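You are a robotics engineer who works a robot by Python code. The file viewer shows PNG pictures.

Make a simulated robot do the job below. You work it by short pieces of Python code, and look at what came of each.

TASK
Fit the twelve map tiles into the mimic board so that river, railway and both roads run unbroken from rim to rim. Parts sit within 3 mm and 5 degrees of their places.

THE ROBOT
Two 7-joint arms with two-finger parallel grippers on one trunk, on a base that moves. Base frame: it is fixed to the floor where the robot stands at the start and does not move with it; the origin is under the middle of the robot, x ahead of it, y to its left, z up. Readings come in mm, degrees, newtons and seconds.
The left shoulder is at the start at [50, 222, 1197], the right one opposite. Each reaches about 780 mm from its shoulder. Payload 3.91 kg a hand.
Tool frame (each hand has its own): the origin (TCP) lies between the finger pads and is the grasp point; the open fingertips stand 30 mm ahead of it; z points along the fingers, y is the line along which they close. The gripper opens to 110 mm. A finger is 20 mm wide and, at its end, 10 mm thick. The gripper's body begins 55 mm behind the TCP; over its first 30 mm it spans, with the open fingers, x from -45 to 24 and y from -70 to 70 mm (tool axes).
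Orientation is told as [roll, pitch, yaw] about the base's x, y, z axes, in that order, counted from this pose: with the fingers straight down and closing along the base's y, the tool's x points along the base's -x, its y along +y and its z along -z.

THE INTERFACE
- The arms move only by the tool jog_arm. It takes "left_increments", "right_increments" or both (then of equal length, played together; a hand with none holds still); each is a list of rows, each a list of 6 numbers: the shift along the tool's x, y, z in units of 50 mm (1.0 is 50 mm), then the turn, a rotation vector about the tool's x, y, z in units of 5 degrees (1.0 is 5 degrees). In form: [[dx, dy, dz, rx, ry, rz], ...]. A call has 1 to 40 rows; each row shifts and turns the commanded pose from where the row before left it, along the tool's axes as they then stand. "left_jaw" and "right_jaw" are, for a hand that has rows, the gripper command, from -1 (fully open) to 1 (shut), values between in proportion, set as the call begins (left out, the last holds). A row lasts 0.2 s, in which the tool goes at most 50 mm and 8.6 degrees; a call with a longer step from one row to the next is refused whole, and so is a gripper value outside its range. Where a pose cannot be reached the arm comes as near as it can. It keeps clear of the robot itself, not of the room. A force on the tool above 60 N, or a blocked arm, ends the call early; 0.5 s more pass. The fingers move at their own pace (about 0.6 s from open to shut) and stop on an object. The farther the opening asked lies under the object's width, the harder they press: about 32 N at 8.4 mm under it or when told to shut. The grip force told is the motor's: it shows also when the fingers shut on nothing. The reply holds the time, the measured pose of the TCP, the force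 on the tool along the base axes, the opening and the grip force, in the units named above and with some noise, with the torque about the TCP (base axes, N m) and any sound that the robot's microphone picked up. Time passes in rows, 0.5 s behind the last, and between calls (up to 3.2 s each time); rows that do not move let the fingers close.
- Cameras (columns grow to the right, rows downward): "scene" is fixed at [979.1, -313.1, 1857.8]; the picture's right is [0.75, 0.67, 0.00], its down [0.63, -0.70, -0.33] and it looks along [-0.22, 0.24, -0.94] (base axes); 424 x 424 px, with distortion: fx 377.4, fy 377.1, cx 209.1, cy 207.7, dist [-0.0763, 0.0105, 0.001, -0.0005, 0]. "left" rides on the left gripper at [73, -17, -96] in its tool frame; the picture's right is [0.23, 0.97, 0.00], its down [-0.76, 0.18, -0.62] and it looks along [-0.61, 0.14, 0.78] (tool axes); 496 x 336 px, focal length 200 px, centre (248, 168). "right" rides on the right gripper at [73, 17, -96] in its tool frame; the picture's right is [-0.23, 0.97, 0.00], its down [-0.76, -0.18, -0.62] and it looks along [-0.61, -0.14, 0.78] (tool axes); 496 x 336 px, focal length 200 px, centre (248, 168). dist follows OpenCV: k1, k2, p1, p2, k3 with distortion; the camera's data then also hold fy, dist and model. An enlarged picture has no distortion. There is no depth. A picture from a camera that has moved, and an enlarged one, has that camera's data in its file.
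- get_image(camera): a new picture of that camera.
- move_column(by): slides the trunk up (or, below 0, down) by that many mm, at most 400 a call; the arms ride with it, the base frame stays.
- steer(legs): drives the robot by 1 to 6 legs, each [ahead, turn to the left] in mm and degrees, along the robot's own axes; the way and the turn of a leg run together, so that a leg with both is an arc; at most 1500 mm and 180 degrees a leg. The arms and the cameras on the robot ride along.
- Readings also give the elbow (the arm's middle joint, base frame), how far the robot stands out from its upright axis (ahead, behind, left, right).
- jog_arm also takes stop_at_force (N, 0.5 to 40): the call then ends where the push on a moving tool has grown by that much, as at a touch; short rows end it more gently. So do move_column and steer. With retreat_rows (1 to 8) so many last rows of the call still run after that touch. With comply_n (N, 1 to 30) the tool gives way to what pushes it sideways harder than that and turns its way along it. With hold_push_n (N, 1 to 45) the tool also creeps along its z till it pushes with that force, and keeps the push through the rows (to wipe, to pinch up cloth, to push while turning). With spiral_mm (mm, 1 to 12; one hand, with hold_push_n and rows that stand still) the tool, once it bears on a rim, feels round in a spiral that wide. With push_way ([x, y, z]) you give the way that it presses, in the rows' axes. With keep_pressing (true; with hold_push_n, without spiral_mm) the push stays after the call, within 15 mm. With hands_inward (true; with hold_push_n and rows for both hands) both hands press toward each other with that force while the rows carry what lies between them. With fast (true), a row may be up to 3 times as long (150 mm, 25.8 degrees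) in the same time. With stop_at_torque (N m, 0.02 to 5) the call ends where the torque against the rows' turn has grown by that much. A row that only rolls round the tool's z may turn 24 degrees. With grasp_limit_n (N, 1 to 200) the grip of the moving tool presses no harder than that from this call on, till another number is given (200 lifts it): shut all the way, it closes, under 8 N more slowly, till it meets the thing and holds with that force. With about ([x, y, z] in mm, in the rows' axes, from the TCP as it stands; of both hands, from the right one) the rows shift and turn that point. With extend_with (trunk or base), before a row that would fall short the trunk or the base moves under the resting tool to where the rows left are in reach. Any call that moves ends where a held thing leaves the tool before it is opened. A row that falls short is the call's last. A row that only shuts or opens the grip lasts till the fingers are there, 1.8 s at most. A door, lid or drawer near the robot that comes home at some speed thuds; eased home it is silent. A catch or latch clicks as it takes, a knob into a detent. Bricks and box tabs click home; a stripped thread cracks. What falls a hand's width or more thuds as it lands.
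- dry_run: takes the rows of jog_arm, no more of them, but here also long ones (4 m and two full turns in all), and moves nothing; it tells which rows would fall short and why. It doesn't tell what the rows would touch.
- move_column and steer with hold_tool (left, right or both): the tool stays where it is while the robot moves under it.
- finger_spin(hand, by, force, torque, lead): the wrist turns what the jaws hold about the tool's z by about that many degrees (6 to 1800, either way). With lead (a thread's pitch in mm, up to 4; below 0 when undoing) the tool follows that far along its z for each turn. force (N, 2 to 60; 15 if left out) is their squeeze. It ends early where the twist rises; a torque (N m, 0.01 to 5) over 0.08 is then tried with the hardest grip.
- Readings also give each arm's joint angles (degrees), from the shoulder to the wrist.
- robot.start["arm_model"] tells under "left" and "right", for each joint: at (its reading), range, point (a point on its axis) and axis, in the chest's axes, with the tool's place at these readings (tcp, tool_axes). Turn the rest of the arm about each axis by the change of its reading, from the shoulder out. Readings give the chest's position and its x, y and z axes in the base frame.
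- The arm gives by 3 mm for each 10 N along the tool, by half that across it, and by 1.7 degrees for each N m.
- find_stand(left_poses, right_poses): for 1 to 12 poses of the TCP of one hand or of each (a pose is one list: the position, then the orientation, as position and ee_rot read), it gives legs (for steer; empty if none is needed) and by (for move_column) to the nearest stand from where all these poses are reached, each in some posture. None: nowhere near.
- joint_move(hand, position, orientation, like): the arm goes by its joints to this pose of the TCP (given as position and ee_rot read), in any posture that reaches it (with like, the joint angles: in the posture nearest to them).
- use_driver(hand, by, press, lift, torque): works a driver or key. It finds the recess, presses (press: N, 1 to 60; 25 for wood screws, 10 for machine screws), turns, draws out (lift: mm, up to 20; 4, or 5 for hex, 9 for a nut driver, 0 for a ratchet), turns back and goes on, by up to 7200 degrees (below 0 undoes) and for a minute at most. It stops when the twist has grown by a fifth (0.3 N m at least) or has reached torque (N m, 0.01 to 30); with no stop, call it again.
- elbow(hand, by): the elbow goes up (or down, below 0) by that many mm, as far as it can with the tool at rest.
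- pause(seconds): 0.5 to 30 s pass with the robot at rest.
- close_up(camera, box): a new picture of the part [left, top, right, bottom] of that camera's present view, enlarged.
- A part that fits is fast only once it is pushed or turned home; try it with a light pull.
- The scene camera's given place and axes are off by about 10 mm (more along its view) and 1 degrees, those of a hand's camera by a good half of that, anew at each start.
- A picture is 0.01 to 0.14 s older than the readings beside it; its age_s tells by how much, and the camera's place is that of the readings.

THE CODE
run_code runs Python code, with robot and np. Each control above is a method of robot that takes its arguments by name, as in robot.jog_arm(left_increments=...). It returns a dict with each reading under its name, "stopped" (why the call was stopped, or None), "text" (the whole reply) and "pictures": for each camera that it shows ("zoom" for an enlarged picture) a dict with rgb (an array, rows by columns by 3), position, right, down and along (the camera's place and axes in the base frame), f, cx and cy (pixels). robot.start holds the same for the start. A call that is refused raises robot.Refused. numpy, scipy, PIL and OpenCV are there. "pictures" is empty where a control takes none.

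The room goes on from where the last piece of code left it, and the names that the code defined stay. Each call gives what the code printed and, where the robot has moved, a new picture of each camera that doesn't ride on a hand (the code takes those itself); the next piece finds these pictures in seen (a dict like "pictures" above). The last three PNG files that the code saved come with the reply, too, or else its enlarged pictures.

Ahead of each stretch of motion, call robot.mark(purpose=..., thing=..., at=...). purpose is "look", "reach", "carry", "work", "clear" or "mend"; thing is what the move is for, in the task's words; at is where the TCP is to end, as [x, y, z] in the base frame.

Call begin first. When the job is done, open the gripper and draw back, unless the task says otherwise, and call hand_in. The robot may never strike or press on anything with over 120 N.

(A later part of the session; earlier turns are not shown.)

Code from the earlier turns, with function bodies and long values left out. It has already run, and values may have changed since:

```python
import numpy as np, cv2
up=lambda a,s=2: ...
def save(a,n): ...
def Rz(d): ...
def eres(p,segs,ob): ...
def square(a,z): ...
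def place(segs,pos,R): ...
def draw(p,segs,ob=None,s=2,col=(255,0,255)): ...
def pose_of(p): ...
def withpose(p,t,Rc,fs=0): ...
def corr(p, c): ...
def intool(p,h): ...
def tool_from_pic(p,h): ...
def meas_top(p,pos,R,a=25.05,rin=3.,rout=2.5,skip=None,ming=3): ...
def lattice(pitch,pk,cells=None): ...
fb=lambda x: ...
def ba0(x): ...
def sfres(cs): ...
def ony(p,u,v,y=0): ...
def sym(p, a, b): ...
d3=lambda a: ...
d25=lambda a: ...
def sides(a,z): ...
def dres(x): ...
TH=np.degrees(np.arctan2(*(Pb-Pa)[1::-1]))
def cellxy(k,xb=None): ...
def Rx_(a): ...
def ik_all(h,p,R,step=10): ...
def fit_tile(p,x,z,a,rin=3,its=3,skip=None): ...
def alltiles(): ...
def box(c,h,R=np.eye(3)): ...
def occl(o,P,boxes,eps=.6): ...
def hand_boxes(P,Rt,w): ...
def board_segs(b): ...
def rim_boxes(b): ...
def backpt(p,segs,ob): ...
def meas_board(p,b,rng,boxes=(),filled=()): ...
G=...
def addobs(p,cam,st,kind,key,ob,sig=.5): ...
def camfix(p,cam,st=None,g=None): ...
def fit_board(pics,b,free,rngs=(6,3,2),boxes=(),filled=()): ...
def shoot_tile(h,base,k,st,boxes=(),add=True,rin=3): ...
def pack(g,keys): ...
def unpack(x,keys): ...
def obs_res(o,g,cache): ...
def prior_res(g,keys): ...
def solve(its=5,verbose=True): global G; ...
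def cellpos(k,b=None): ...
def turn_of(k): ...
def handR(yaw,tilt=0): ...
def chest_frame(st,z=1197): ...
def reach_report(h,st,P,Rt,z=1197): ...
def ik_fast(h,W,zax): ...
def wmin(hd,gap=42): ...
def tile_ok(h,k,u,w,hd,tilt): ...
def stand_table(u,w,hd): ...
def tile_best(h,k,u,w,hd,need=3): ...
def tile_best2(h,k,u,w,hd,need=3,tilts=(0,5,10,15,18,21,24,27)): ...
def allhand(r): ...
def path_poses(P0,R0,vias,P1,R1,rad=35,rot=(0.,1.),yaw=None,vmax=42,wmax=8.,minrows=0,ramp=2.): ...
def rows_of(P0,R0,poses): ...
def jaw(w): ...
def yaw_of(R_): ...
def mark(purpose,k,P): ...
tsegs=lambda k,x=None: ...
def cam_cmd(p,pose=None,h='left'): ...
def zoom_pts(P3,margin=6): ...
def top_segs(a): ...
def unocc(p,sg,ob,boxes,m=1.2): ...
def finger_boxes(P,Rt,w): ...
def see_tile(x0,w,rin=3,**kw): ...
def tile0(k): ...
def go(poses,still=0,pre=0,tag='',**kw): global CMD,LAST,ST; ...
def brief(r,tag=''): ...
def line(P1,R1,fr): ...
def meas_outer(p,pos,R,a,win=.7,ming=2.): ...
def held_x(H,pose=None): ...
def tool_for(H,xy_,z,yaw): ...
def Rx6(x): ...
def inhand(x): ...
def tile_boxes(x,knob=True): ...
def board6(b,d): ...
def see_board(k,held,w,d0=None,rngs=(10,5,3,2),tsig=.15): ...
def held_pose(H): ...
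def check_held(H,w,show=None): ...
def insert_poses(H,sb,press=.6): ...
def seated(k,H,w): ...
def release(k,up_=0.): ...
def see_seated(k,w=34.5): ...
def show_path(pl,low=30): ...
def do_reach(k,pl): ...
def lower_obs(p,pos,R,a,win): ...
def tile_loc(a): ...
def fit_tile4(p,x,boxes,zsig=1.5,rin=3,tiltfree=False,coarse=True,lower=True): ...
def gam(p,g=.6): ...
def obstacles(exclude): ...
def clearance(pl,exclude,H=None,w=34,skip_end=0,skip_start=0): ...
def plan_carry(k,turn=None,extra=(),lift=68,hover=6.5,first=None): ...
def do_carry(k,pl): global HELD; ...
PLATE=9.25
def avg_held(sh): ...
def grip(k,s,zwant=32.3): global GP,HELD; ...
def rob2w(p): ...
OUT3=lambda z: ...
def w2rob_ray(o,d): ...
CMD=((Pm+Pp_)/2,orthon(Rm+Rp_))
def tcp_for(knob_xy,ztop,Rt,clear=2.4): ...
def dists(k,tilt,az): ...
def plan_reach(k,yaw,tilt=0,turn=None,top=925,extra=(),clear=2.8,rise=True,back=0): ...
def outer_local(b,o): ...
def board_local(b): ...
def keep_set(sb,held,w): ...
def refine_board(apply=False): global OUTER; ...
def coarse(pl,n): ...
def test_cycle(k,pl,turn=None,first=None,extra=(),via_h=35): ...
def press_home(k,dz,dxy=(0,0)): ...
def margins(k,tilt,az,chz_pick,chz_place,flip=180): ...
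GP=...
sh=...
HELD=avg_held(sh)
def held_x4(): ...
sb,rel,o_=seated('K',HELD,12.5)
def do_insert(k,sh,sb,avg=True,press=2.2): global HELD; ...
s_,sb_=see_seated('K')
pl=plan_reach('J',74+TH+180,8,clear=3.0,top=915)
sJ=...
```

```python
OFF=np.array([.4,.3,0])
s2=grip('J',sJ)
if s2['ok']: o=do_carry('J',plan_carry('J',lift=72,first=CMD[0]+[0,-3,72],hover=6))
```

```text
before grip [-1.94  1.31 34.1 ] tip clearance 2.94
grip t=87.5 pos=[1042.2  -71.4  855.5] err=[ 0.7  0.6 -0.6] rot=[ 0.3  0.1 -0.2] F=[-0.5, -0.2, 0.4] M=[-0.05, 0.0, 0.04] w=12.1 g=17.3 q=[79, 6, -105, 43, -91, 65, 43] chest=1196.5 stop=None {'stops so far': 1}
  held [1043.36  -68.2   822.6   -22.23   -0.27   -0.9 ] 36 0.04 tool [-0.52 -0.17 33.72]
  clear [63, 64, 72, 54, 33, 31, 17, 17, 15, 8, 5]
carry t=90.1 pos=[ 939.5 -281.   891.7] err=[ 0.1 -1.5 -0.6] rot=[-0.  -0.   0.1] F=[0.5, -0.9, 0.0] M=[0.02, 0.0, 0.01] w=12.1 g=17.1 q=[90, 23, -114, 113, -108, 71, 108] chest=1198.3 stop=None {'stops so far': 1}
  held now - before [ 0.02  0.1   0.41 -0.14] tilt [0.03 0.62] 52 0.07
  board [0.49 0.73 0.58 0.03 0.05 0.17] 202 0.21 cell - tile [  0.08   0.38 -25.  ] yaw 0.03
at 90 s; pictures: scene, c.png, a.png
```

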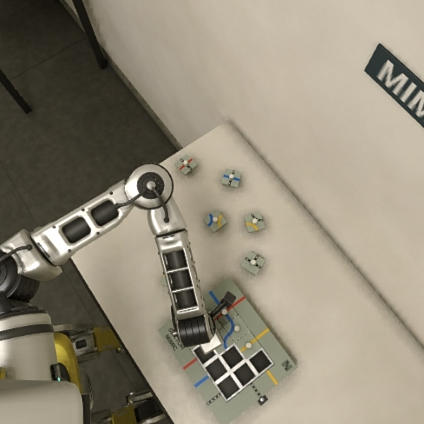

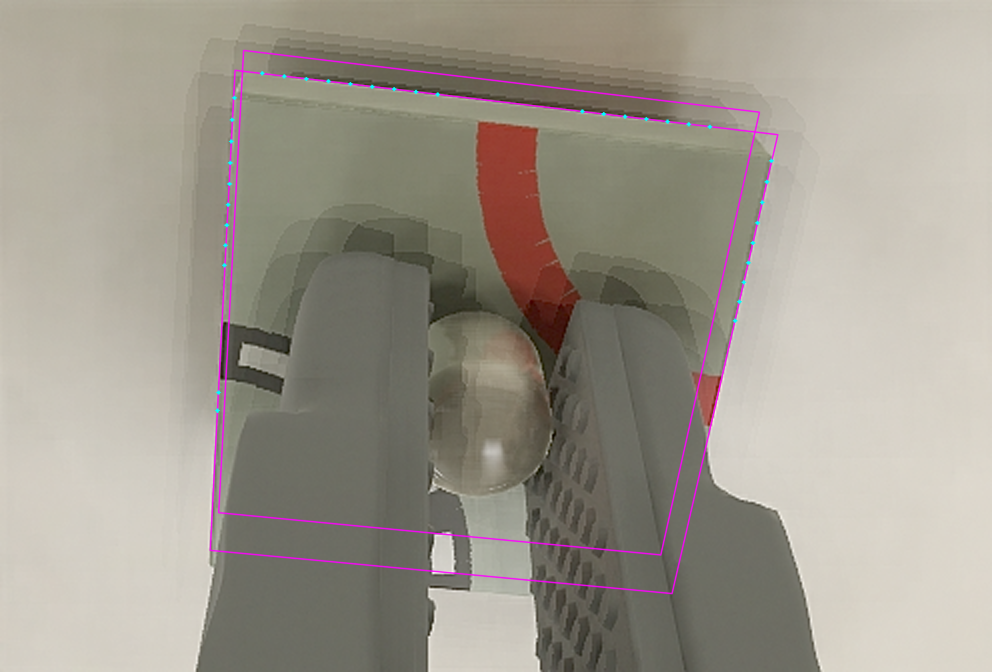

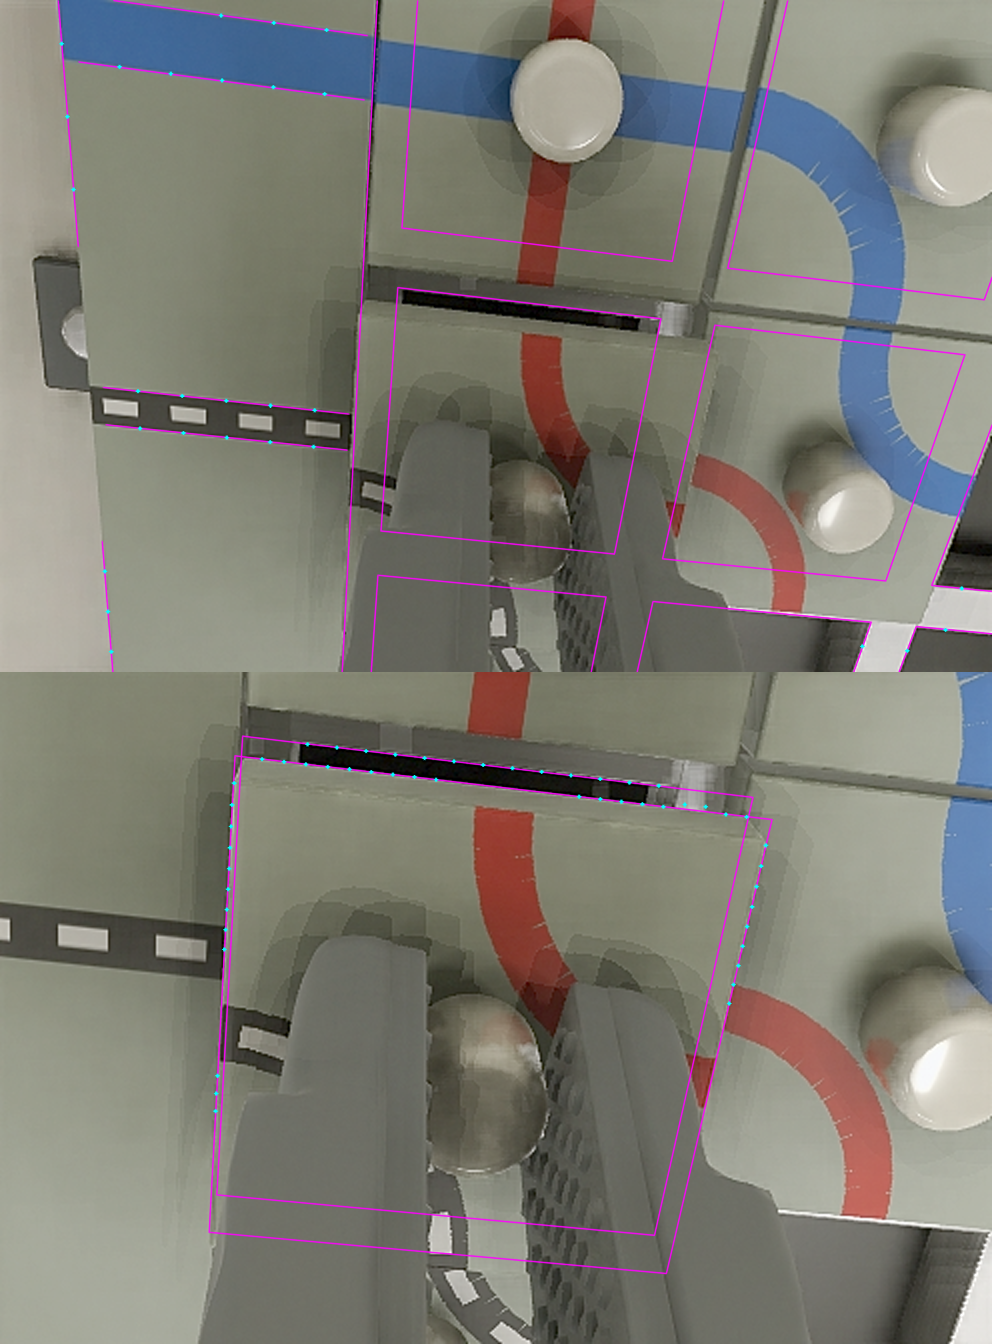

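```python
sh,sb=o
Hs=(np.array([-1.94,0,34.1]),GP[1].T@Rz(sJ['x'][3]))
x0=np.r_[GP[0]+GP[1]@Hs[0],sJ['x'][3]]
x,ob,e,sg=fit_tile4(s2['p'],x0,finger_boxes(*GP,12.1),zsig=.5,tiltfree=True,coarse=False); print(x.round(2),len(ob),round(e,2))
HELD=(GP[1].T@(x[:3]-GP[0]),GP[1].T@Rx6(x)); print(HELD[0].round(2))
sh=see_tile(held_x4(),12.1,tiltfree=True,coarse=False,zsig=.3); print((sh['x'][:4]-held_x4()).round(2),sh['x'][4:].round(2),sh['n'],round(sh['e'],2))
sb=see_board('J',held_x4(),12.1,d0=sb['d'],rngs=(4,3,2)); print(sb['d'].round(2),(sb['cell']-held_x4()[:3]).round(2),sb['yaw']-held_x4()[3])
save(np.vstack([draw(gam(s2['p']),sg,ob),draw(gam(sh['p']),sh['sg'],sh['ob'])]),'a.png')
def grip(k,s):
    global HELD,GP
    s=see_tile(s['x'],34.5,coarse=False)
    e=CMD[1].T@(s['x'][:3]-CMD[0]); d=CMD[1][:,1]*(e[1] if abs(e[1])>.6 else 0)
    low=(CMD[0]+30*CMD[1][:,2])[2]-10*abs(CMD[1][2,0])-s['x'][2]
    if not 1.4<low<3.4: d=d+[0,0,2.2-low]
    print('  before grip',e.round(2),'tip clearance',round(low,2),s['n'],round(s['e'],2))
    mark('reach',k,CMD[0]+d)
    r=go([(CMD[0]+d,CMD[1])] if d.any() else [],still=1,left_jaw=1,grasp_limit_n=22,tag='grip')
    x0=s['x'].copy(); x0[:3]-=CMD[1][:,1]*(CMD[1][:,1]@(x0[:3]-CMD[0]))
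    s2=see_tile(x0,r['left_gripper_width'],tiltfree=True,zsig=.5,coarse=False)
    HELD=inhand(s2['x']); GP=CMD
    print('  held',s2['x'].round(2),s2['n'],round(s2['e'],2),'tool',HELD[0].round(2))
    save(draw(gam(s2['p']),s2['sg'],s2['ob']),'c.png')
    s2['ok']=11<r['left_gripper_width']<14.5 and s2['e']<.3 and abs(HELD[0][1])<.7 and abs(s2['x'][4:]).max()<2
    return s2
```

```text
[1042.65  -69.9   822.73  -22.24   -0.54   -0.78] 37 0.03
[-2.31  0.02 33.35]
[-0.    0.02  0.15 -0.12] [0.5  0.38] 48 0.07
[0.49 0.72 0.57 0.04 0.05 0.17] [  0.48   2.16 -25.13] 0.04190425280348009
at 90 s; pictures: a.png
```

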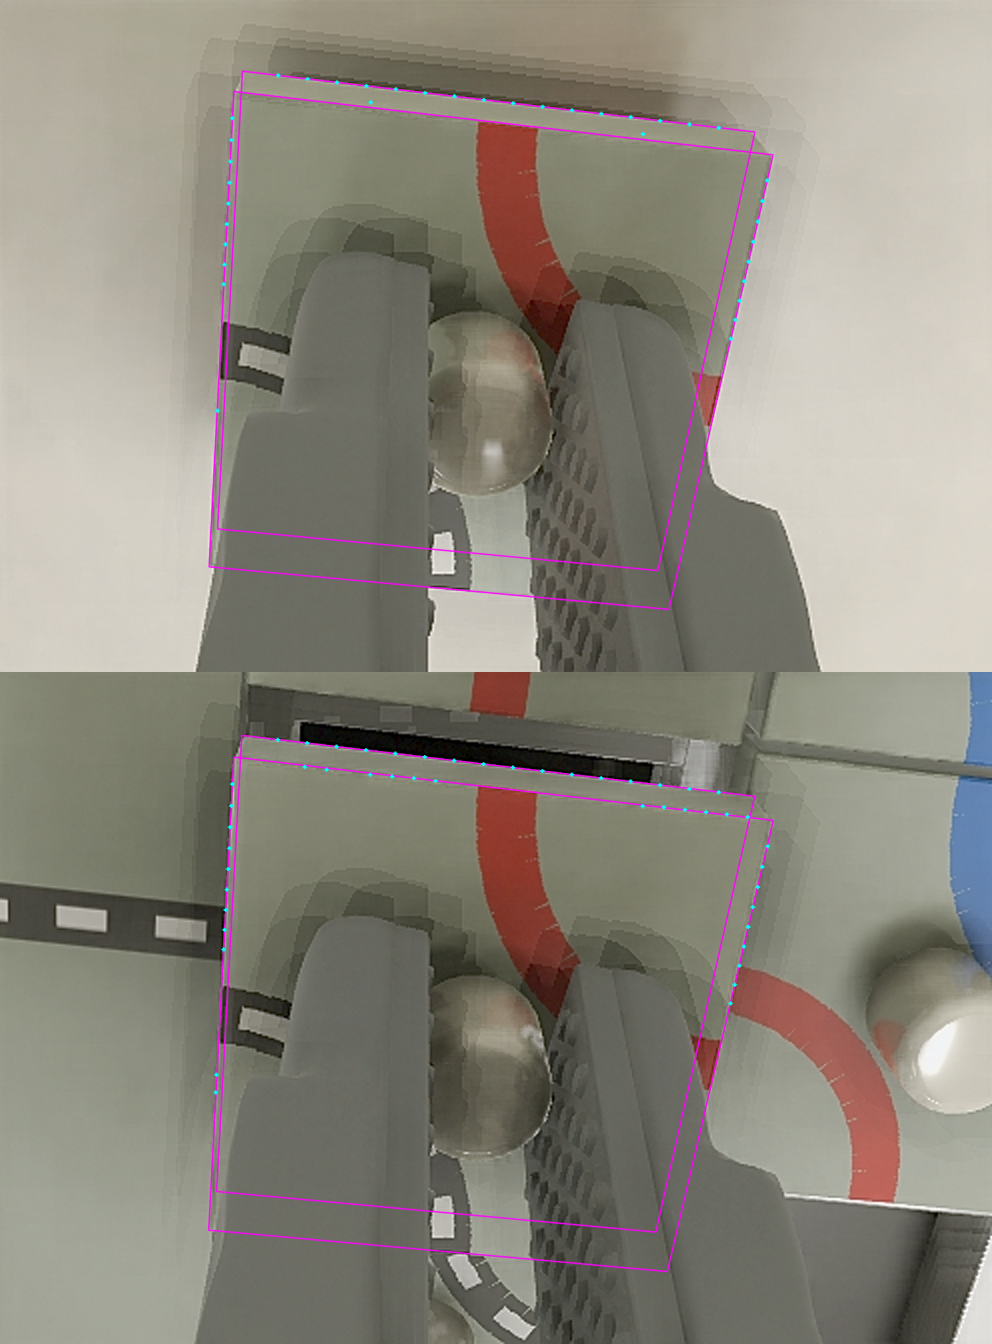

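```python
def do_reach(k,pl):
    cl=clearance(pl,k); d=robot.dry_run(left_increments=rows_of(*CMD,pl))
    if 'every row is in reach' not in d['text'] or min(cl[1:])<6: print(cl,d['text']); return None
    mark('reach',k,pl[-1][0]); r=go(pl,tag='reach')
    s=see_tile(tile0(k)+np.r_[OFF,0],r['left_gripper_width'],rin=3)
    print('  tile',(s['x'][:4]-tile0(k)).round(2),s['n'],round(s['e'],2),'tool',(CMD[1].T@(s['x'][:3]-CMD[0])).round(2))
    save(draw(gam(s['p']),s['sg'],s['ob']),'a.png')
    return s
ok=do_insert('J',sh,sb)
if ok:
    pl=plan_reach('G',G['T']['G'][2]+90); test_cycle('G',pl,turn=-159)
    sG=do_reach('G',pl)
```

```text
insert t=92.1 pos=[ 941.3 -279.5  874.9] err=[ 1.6 -2.2  0.8] rot=[ 0.1 -0.  -0.2] F=[0.7, -0.7, 2.5] M=[0.03, -0.07, -0.03] w=12.1 g=17.2 q=[88, 23, -115, 112, -110, 70, 108] chest=1198.3 stop=None {'stops so far': 1}
  tile in cell (u,w,top above lattice) [0.11 0.25 9.68] yaw -0.19 slip [(0, 9, -0.17), (1, 18, -0.21), (2, 11, -0.08)] board [ 0.38  0.73 -1.97  0.22 -0.05  0.12] 164 0.21
open t=92.6 pos=[ 939.4 -278.5  875.5] err=[-0.3 -1.2 -1.3] rot=[ 0.2 -0.1 -0.2] F=[0.0, 0.2, -0.6] M=[0.0, -0.02, 0.0] w=34.4 g=0.0 q=[88, 23, -115, 112, -110, 70, 108] chest=1198.2 stop=None {'stops so far': 1}
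  seated J [ 0.1  -0.1   9.09] yaw -0.09 40 0.15 | board [ 0.32  0.68 -0.12  0.23 -0.05  0.19] 151 0.21
  wrist dist [355, 349, 350, 363, 382, 406, 433, 463, 494, 521, 536, 544, 547, 544, 539, 533, 525, 516, 507, 499, 492, 486, 480, 475, 471, 468, 465, 462, 461, 460, 460, 460, 462, 465, 469, 474, 479, 483, 485, 490]
   every row is in reach
reach t=95.6 pos=[850.   16.7 855.3] err=[-0.6 -0.9  0.5] rot=[-0.1 -0.1 -0.2] F=[0.9, -0.9, 0.6] M=[0.01, 0.02, 0.02] w=34.4 g=0.0 q=[80, 31, -107, 49, -82, 68, 16] chest=1199.7 stop=None {'stops so far': 1}
  tile [ 0.98  1.87  0.05 -0.02] 47 0.13 tool [ 1.63 -0.37 32.75]
at 96 s; pictures: scene, b.png, a.png
```

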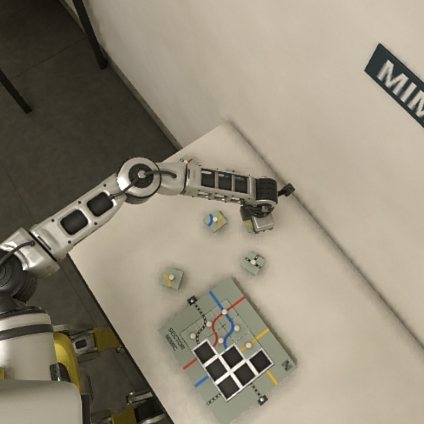

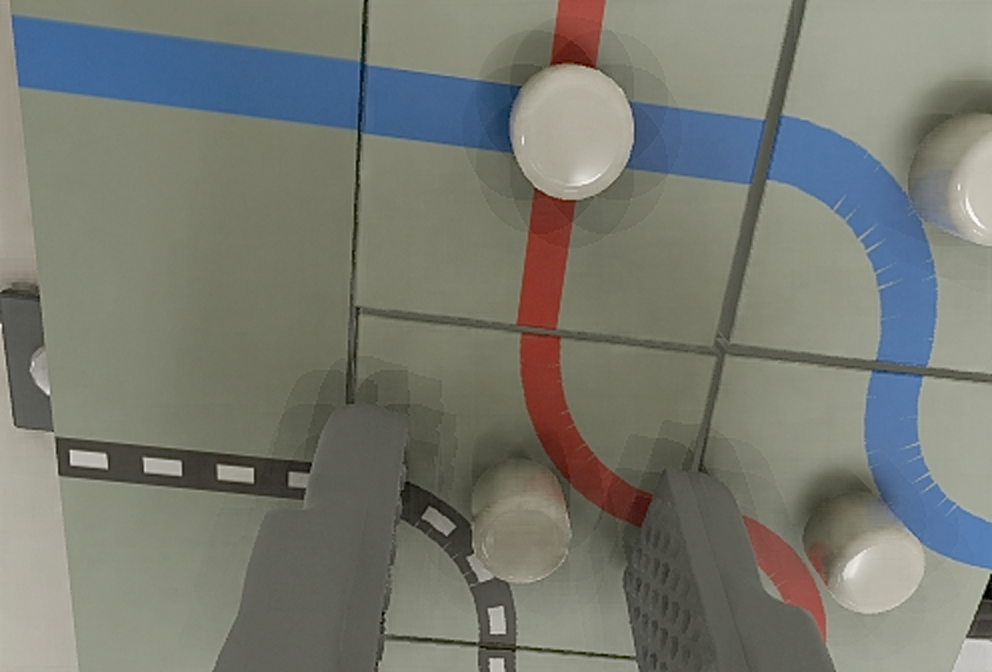

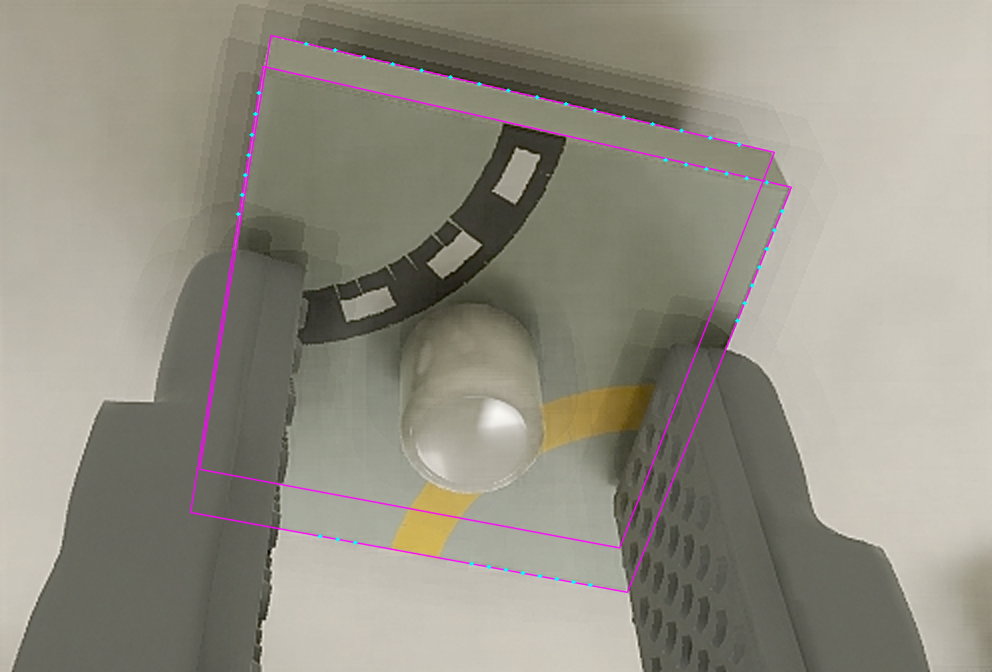

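```python
OFF=np.array([.5,.7,0])
s2=grip('G',sG)
if s2['ok']: o=do_carry('G',plan_carry('G',turn=-159,lift=72,hover=6))
```

```text
before grip [ 1.64 -0.36 32.72] tip clearance 2.72 46 0.09
grip t=97.0 pos=[850.   16.6 855.2] err=[-0.6 -1.   0.4] rot=[-0.   0.  -0.2] F=[-0.4, 0.4, 0.2] M=[-0.02, -0.02, 0.0] w=12.2 g=17.5 q=[80, 31, -107, 50, -82, 68, 17] chest=1199.7 stop=None {'left_mean force': [-0.07, 0.24, -0.05], 'right_mean force': [-0.07, 0.01, -0.01], 'stops so far': 1}
  held [851.37  18.98 822.14 147.01   0.1   -0.26] 48 0.06 tool [ 1.59 -0.09 32.63]
  clear [51, 52, 59, 65, 59, 52, 41, 38, 37, 37, 37, 37, 32, 31, 31, 31, 22, 17, 17, 17, 17, 17, 17, 22, 8, 5]
carry t=102.6 pos=[1086.2 -306.8  889.4] err=[-0.6 -1.5 -2.1] rot=[-0.1  0.1  0.1] F=[-0.8, 0.4, 0.1] M=[0.07, -0.01, 0.01] w=12.2 g=17.8 q=[84, -2, -106, 75, -92, 73, -82] chest=1199.2 stop=None {'stops so far': 1}
  held now - before [-0.05 -0.03  0.06  0.02] tilt [-0.12 -0.21] 62 0.07
  board [ 0.75  1.51  0.27 -0.11 -0.09 -0.14] 199 0.22 cell - tile [  0.21   0.66 -25.33] yaw -0.11
at 103 s; pictures: scene, c.png, a.png
```

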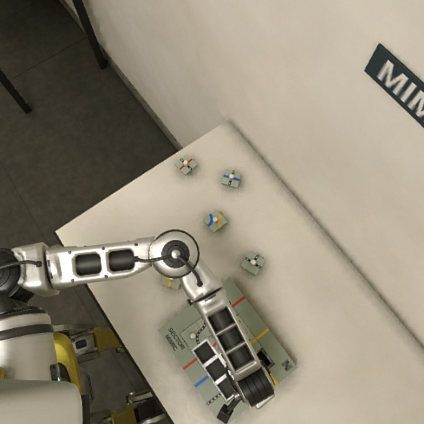

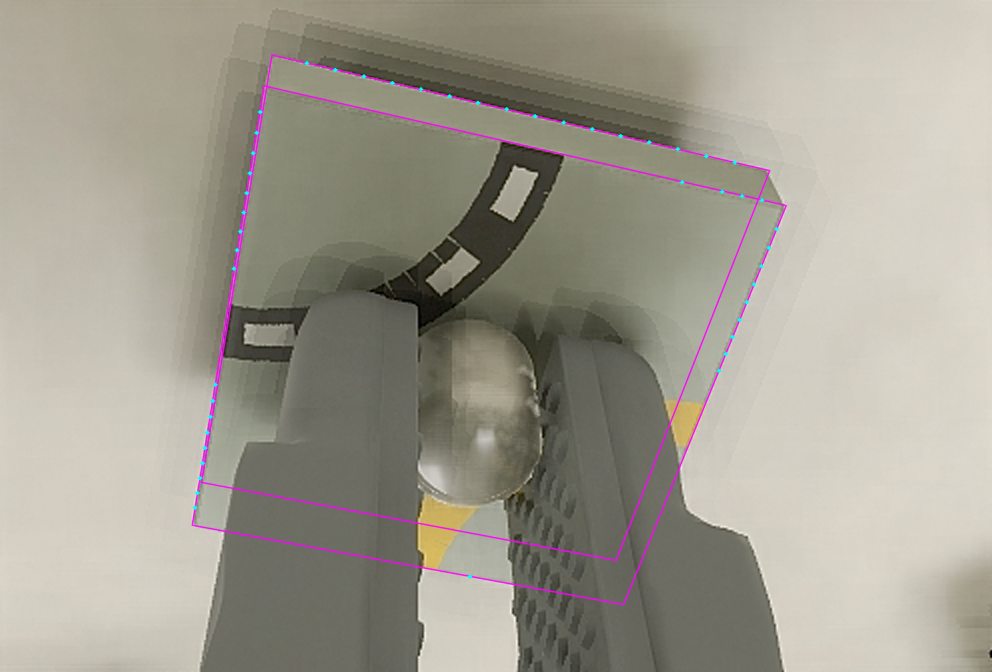

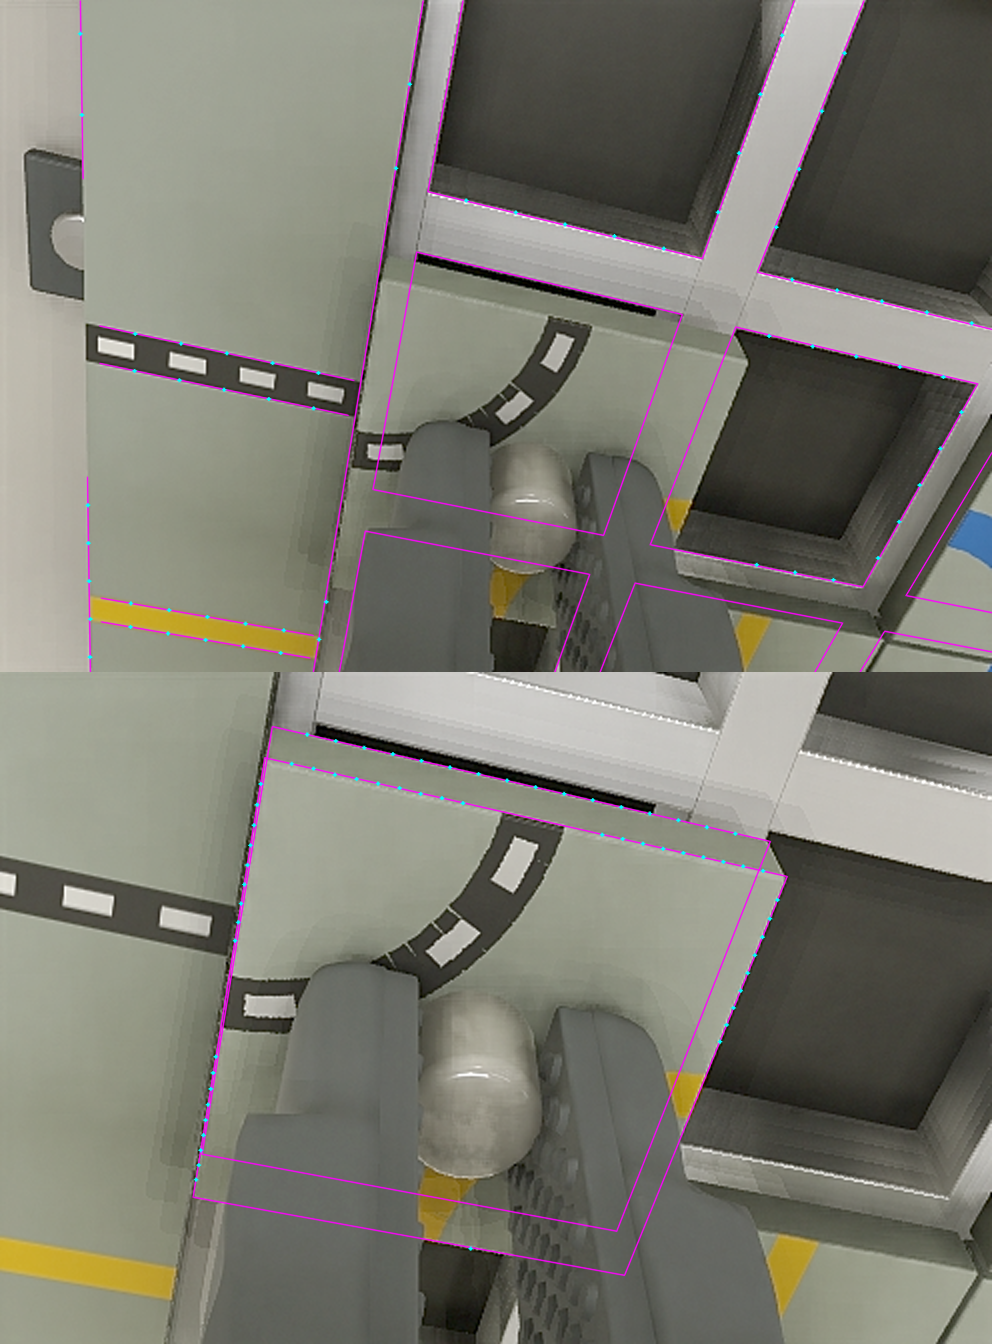

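```python
ok=do_insert('G',*o)
if ok:
    pl=plan_reach('I',G['T']['I'][2]+180); test_cycle('I',pl,turn=70)
    sI=do_reach('I',pl)
```

```text
insert t=104.7 pos=[1088.1 -306.3  874.7] err=[ 1.  -1.6  1.6] rot=[-0.1 -0.  -0.1] F=[-0.6, 0.6, 6.0] M=[-0.04, 0.06, 0.04] w=12.2 g=17.2 q=[83, -3, -107, 73, -92, 72, -83] chest=1199.3 stop=None {'stops so far': 1}
  tile in cell (u,w,top above lattice) [ 0.41 -0.13  9.82] yaw -0.31 slip [(0, 18, 0.51), (2, 9, 0.04), (3, 18, -0.01)] board [ 0.29  1.32 -2.55  0.2  -0.13 -0.17] 173 0.18
open t=105.2 pos=[1088.1 -306.5  874.2] err=[ 1.  -1.8 -1.7] rot=[-0.1  0.1 -0.1] F=[0.2, -0.6, -0.3] M=[-0.01, 0.01, 0.01] w=34.3 g=0.1 q=[83, -3, -107, 73, -92, 72, -83] chest=1199.4 stop=None {'stops so far': 1}
  seated G [ 0.3  -0.21  9.94] yaw -0.28 59 0.12 | board [ 0.32  1.46  0.78  0.19 -0.07 -0.22] 158 0.24
  wrist dist [488, 483, 478, 471, 466, 464, 465, 470, 478, 487, 494, 501, 504, 501, 494, 487, 477, 467, 458, 451, 446, 443, 441, 442, 445, 450, 456, 460, 462, 467]
   every row is in reach
reach t=108.2 pos=[922.5 -76.8 853.6] err=[ 0.3 -2.3 -1.2] rot=[-0.   0.3 -0.4] F=[-0.7, 1.1, 0.8] M=[0.01, -0.02, 0.04] w=34.3 g=0.0 q=[83, 28, -108, 69, -88, 68, -99] chest=1193.6 stop=None {'stops so far': 1}
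  tile [1.   1.91 1.61 0.24] 57 0.15 tool [-1.13 -0.66 31.19]
at 108 s; pictures: scene, b.png, a.png
```

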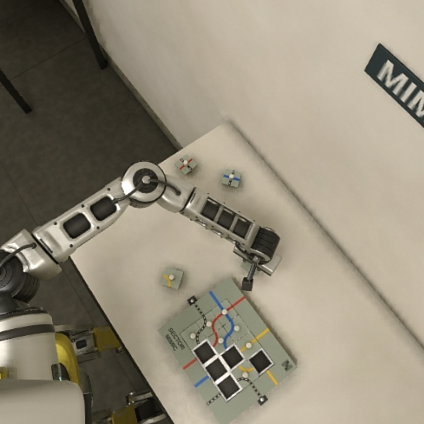

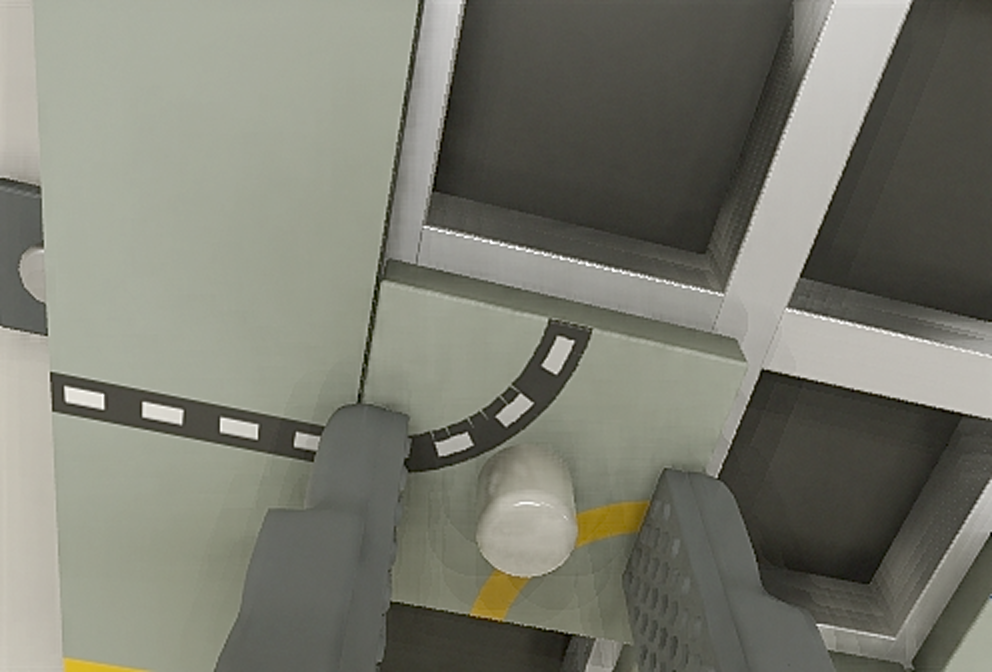

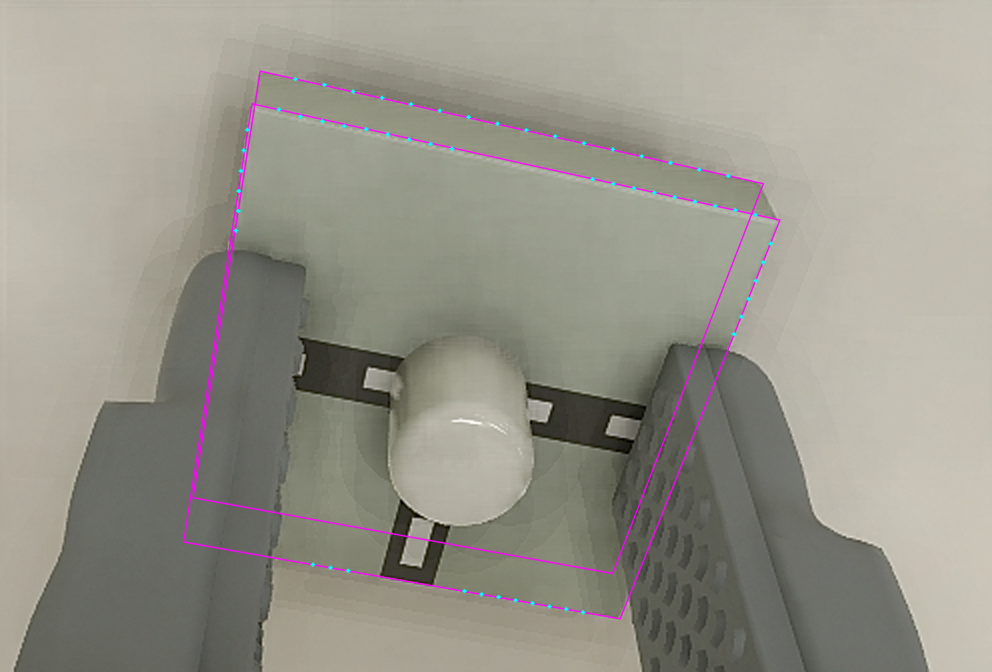

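```python
OFF=np.array([.7,1.4,0])
s2=grip('I',sI)
if s2['ok']: o=do_carry('I',plan_carry('I',turn=70,lift=72,hover=6.5))
```

```text
before grip [-1.11 -0.67 31.14] tip clearance 1.14 57 0.16
grip t=109.1 pos=[923.6 -76.3 855. ] err=[ 0.7 -1.9 -0.8] rot=[-0.   0.2  0. ] F=[0.1, 0.5, 0.1] M=[-0.01, 0.01, 0.03] w=13.0 g=11.9 q=[83, 28, -108, 69, -88, 68, -99] chest=1193.5 stop=None {'stops so far': 1}
  held [922.73 -73.04 823.41 -82.14  -0.28  -1.09] 28 0.06 tool [-1.41 -0.07 32.41]
  clear [46, 45, 46, 42, 34, 32, 31, 18, 18, 18, 18, 19, 17, 17, 8, 3]
every row is in reach
at 109 s; pictures: scene, c.png
```

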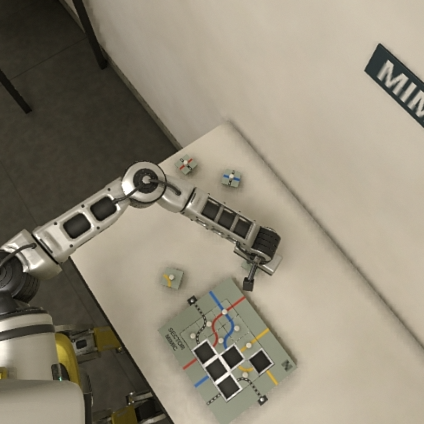

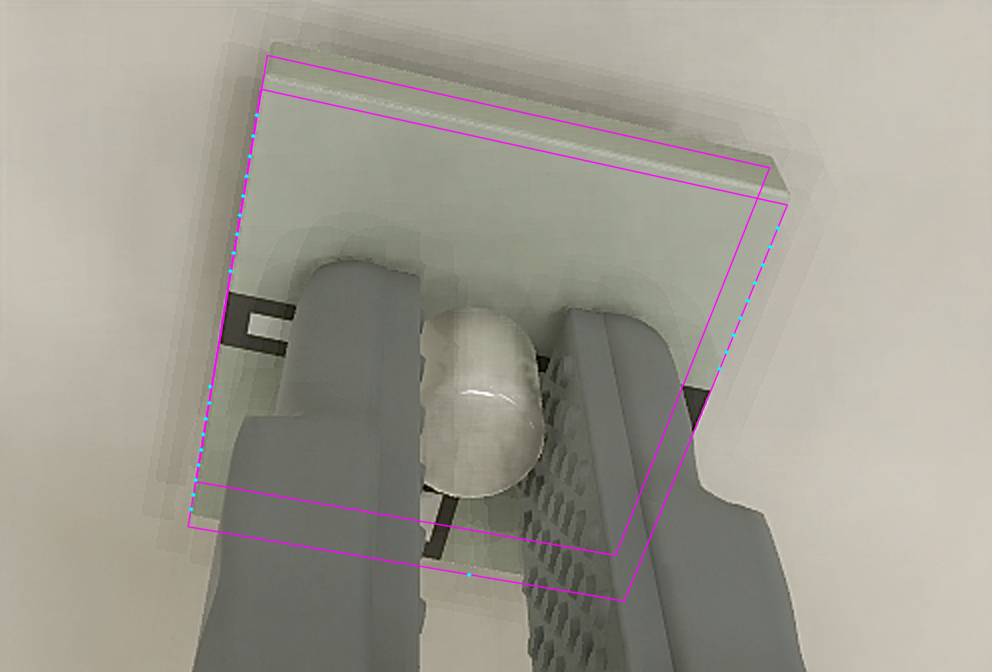

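```python
def see_tile_multi(x0,w,tiltfree=True,zsig=.5,span=(-1.6,-.8,0,.8,1.6)):
    z=zoom_pts(place(square(G['ta']+3.5,0),x0[:3],Rz(x0[3]))[:,0]); p=cam_cmd(z); best=None
    hx=-np.r_[CMD[1][:2,0],0]; hx/=np.linalg.norm(hx)
    for dx in span:
        xx=np.array(x0[:4],float); xx[:3]+=hx*dx
        x,ob,e,sg=fit_tile4(p,xx,finger_boxes(*CMD,w),zsig=zsig,tiltfree=tiltfree,coarse=False)
        if e>5: continue
        sc=float((np.clip(ob[:,3]/8,.25,1)*(abs(eres(p,sg,ob))<.6)).sum())
        if best is None or sc>best['sc']: best=dict(x=x,ob=ob,e=e,sg=sg,p=p,z=z,n=len(ob),sc=sc)
    return best
s2=see_tile_multi(s2['x'],12.5); HELD=inhand(s2['x']); print(s2['x'].round(2),s2['n'],round(s2['e'],2),round(s2['sc']),HELD[0].round(2))
save(draw(gam(s2['p']),s2['sg'],s2['ob']),'c.png')
_see_tile=see_tile
def grip(k,s):
    global HELD,GP
    s=see_tile_multi(s['x'],34.5,tiltfree=False,zsig=1.5)
    e=CMD[1].T@(s['x'][:3]-CMD[0]); d=CMD[1][:,1]*(e[1] if abs(e[1])>.8 else 0)
    low=(CMD[0]+30*CMD[1][:,2])[2]-10*abs(CMD[1][2,0])-s['x'][2]
    if not 1.3<low<3.8: d=d+[0,0,2.2-low]
    print('  before grip',e.round(2),'tip clearance',round(low,2),s['n'],round(s['e'],2))
    mark('reach',k,CMD[0]+d)
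    r=go([(CMD[0]+d,CMD[1])] if d.any() else [],still=2 if d.any() else 1,left_jaw=1,grasp_limit_n=22,tag='grip')
    x0=s['x'].copy(); x0[:3]-=CMD[1][:,1]*(CMD[1][:,1]@(x0[:3]-CMD[0]))
    s2=see_tile_multi(x0,r['left_gripper_width'])
    HELD=inhand(s2['x']); GP=CMD
    print('  held',s2['x'].round(2),s2['n'],round(s2['e'],2),'tool',HELD[0].round(2))
    save(draw(gam(s2['p']),s2['sg'],s2['ob']),'c.png')
    s2['ok']=11<r['left_gripper_width']<14.5 and s2['e']<.3 and abs(HELD[0][1])<.7 and abs(s2['x'][4:]).max()<2 and s2['n']>35
    return s2
if s2['n']>40 and s2['e']<.2: o=do_carry('I',plan_carry('I',turn=70,lift=72,hover=8))
```

```text
[922.91 -74.23 823.16 -82.18  -0.49  -0.51] 62 0.07 56 [-0.2  -0.07 32.66]
  clear [45, 44, 45, 41, 33, 33, 31, 19, 19, 19, 19, 20, 18, 18, 9, 3]
every row is in reach
at 109 s; pictures: scene, c.png
```

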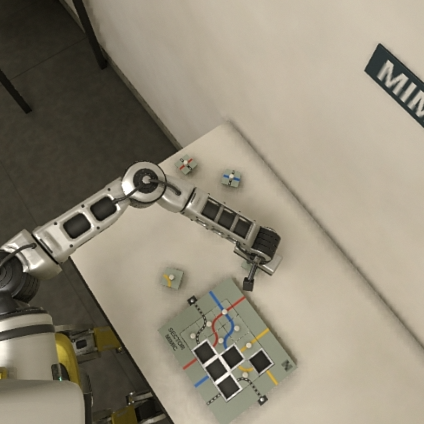

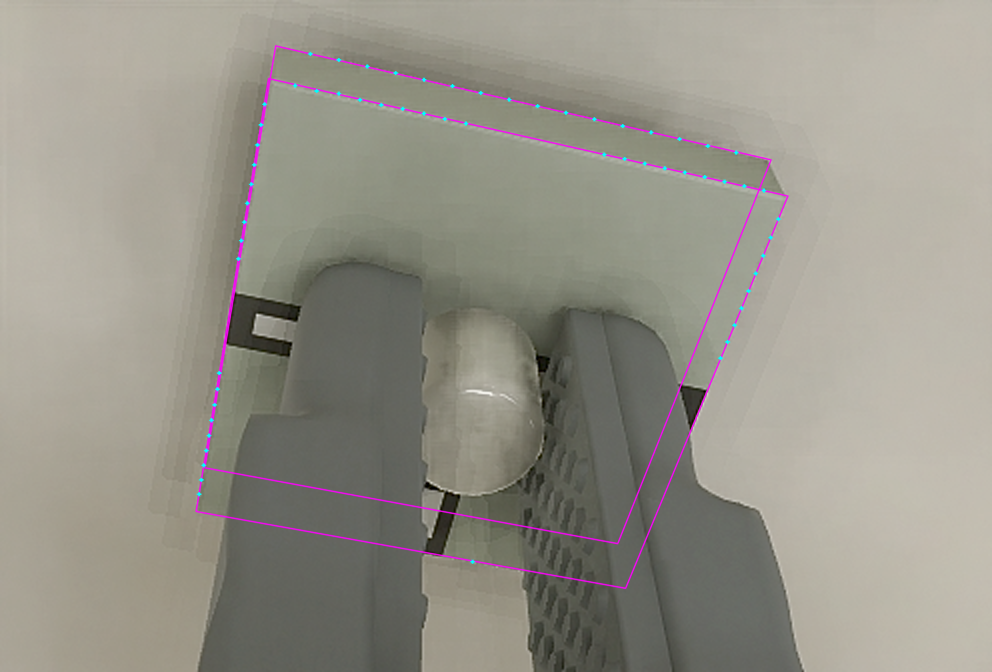

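```python
_obstacles=obstacles
def obstacles(exclude): return [(c+OFF,h,R_) for c,h,R_ in _obstacles(exclude)]
o=do_carry('I',plan_carry('I',turn=70,lift=72,hover=6.5))
```

```text
clear [43, 43, 43, 40, 33, 32, 29, 18, 18, 18, 18, 19, 17, 18, 8, 5]
carry t=112.8 pos=[1076.2 -356.6  890. ] err=[-0.6 -1.7 -2. ] rot=[-0.1  0.2 -0.3] F=[-0.1, -0.3, 0.5] M=[0.0, -0.01, -0.01] w=12.3 g=18.1 q=[86, -5, -108, 82, -91, 73, 16] chest=1197.4 stop=None {'stops so far': 1}
  held now - before [ 0.05 -0.02  0.07  0.03] tilt [-0.42  0.43] 62 0.13
  board [-0.19 -0.35  0.67  0.45  0.1  -0.23] 155 0.14 cell - tile [ -0.39  -1.26 -25.49] yaw 0.45
at 113 s; pictures: scene, a.png
```

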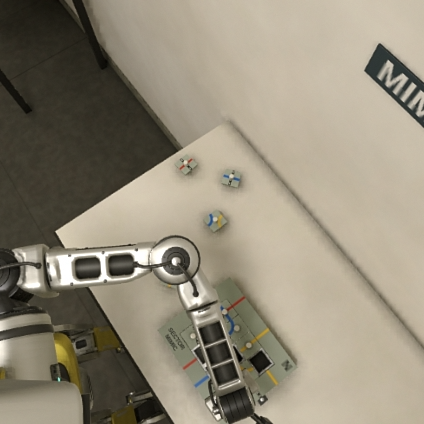

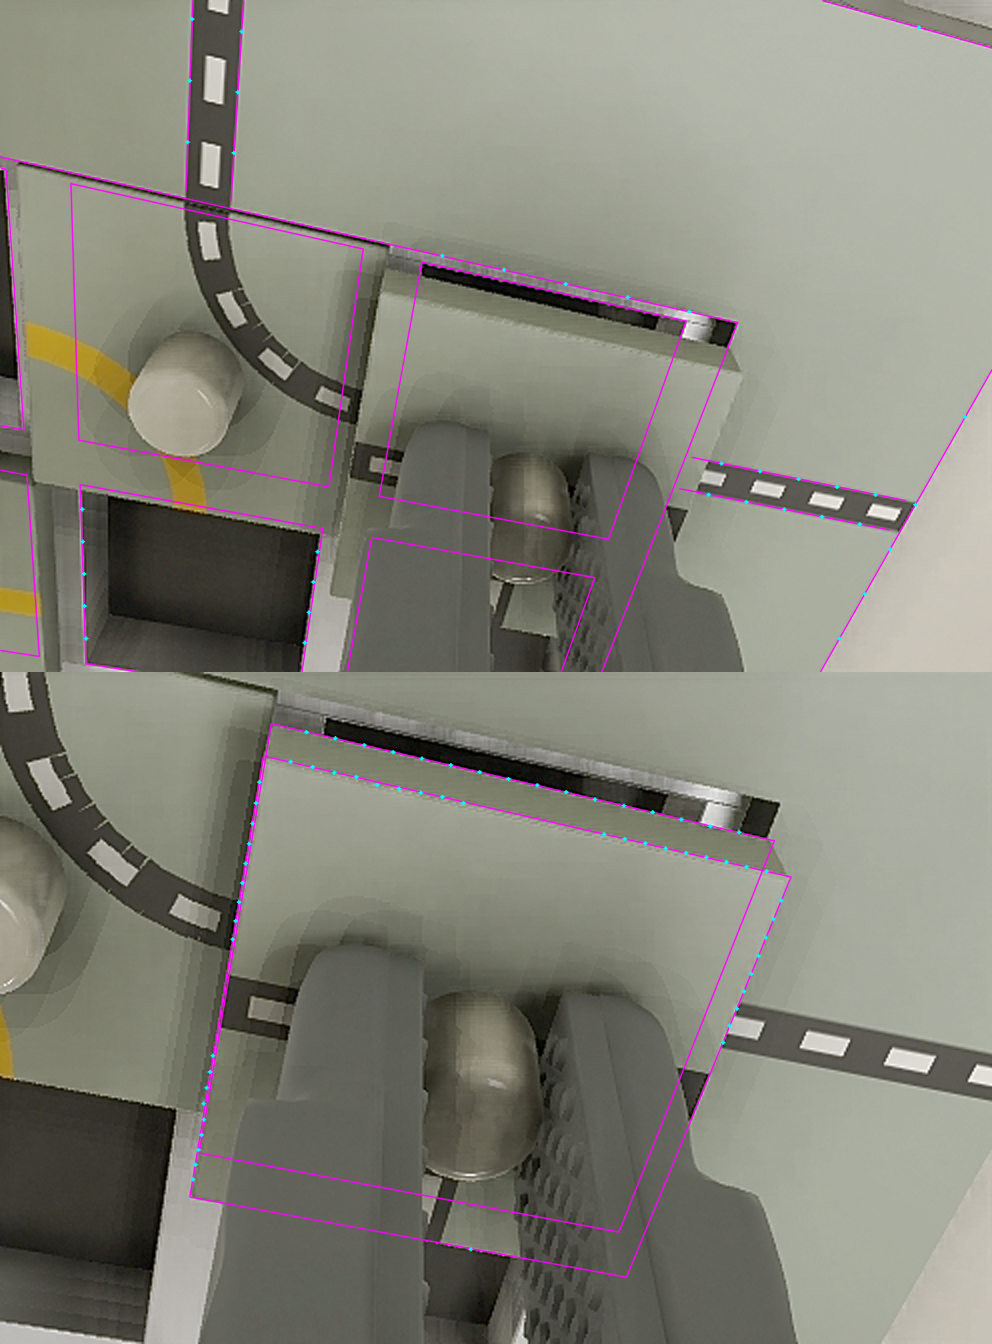

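```python
ok=do_insert('I',*o)
OFF=np.array([.5,.9,0])
if ok:
    pl=plan_reach('F',G['T']['F'][2]+180,clear=3.2); test_cycle('F',pl)
    sF=do_reach('F',pl)
```

```text
insert t=114.9 pos=[1075.9 -357.8  875.2] err=[-0.3 -1.5  1.7] rot=[ 0.  -0.2 -0.4] F=[-0.5, 0.2, 6.7] M=[-0.02, -0.05, -0.01] w=12.3 g=18.0 q=[84, -5, -109, 81, -93, 71, 18] chest=1197.6 stop=None {'stops so far': 1}
  tile in cell (u,w,top above lattice) [ 0.11 -0.19  9.83] yaw 0.05 slip [(0, 18, -0.04), (1, 18, -0.27), (3, 9, 0.02)] board [-0.21 -0.08 -1.99  0.4  -0.08  0.07] 133 0.12
open t=115.5 pos=[1075.8 -358.1  875.7] err=[-0.4 -1.8 -0.6] rot=[-0.2  0.4 -0.4] F=[1.2, -1.0, -0.3] M=[-0.02, -0.02, 0.01] w=34.5 g=0.1 q=[84, -5, -109, 81, -92, 71, 17] chest=1197.4 stop=None {'stops so far': 1}
  seated I [-0.11 -0.62  9.67] yaw 0.2 43 0.08 | board [ 0.68  0.36  0.21  0.43  0.2  -0.34] 109 0.1
  wrist dist [466, 460, 449, 432, 417, 404, 396, 392, 393, 398, 407, 420, 434, 445, 452, 456, 452, 445, 436, 425, 413, 405, 400, 398, 401, 407, 417, 430, 439, 444, 446, 451]
   every row is in reach
reach t=119.2 pos=[765.2 -52.9 854.9] err=[ 0.7 -1.  -0.3] rot=[-0.1  0.2 -0.3] F=[-0.4, -0.6, 0.1] M=[0.0, -0.02, 0.01] w=34.5 g=0.0 q=[87, 54, -115, 86, -90, 63, -36] chest=1196.2 stop=None {'stops so far': 1}
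  tile [-0.21  1.58  0.16  0.18] 57 0.19 tool [-0.81 -0.55 33.04]
at 119 s; pictures: scene, b.png, a.png
```

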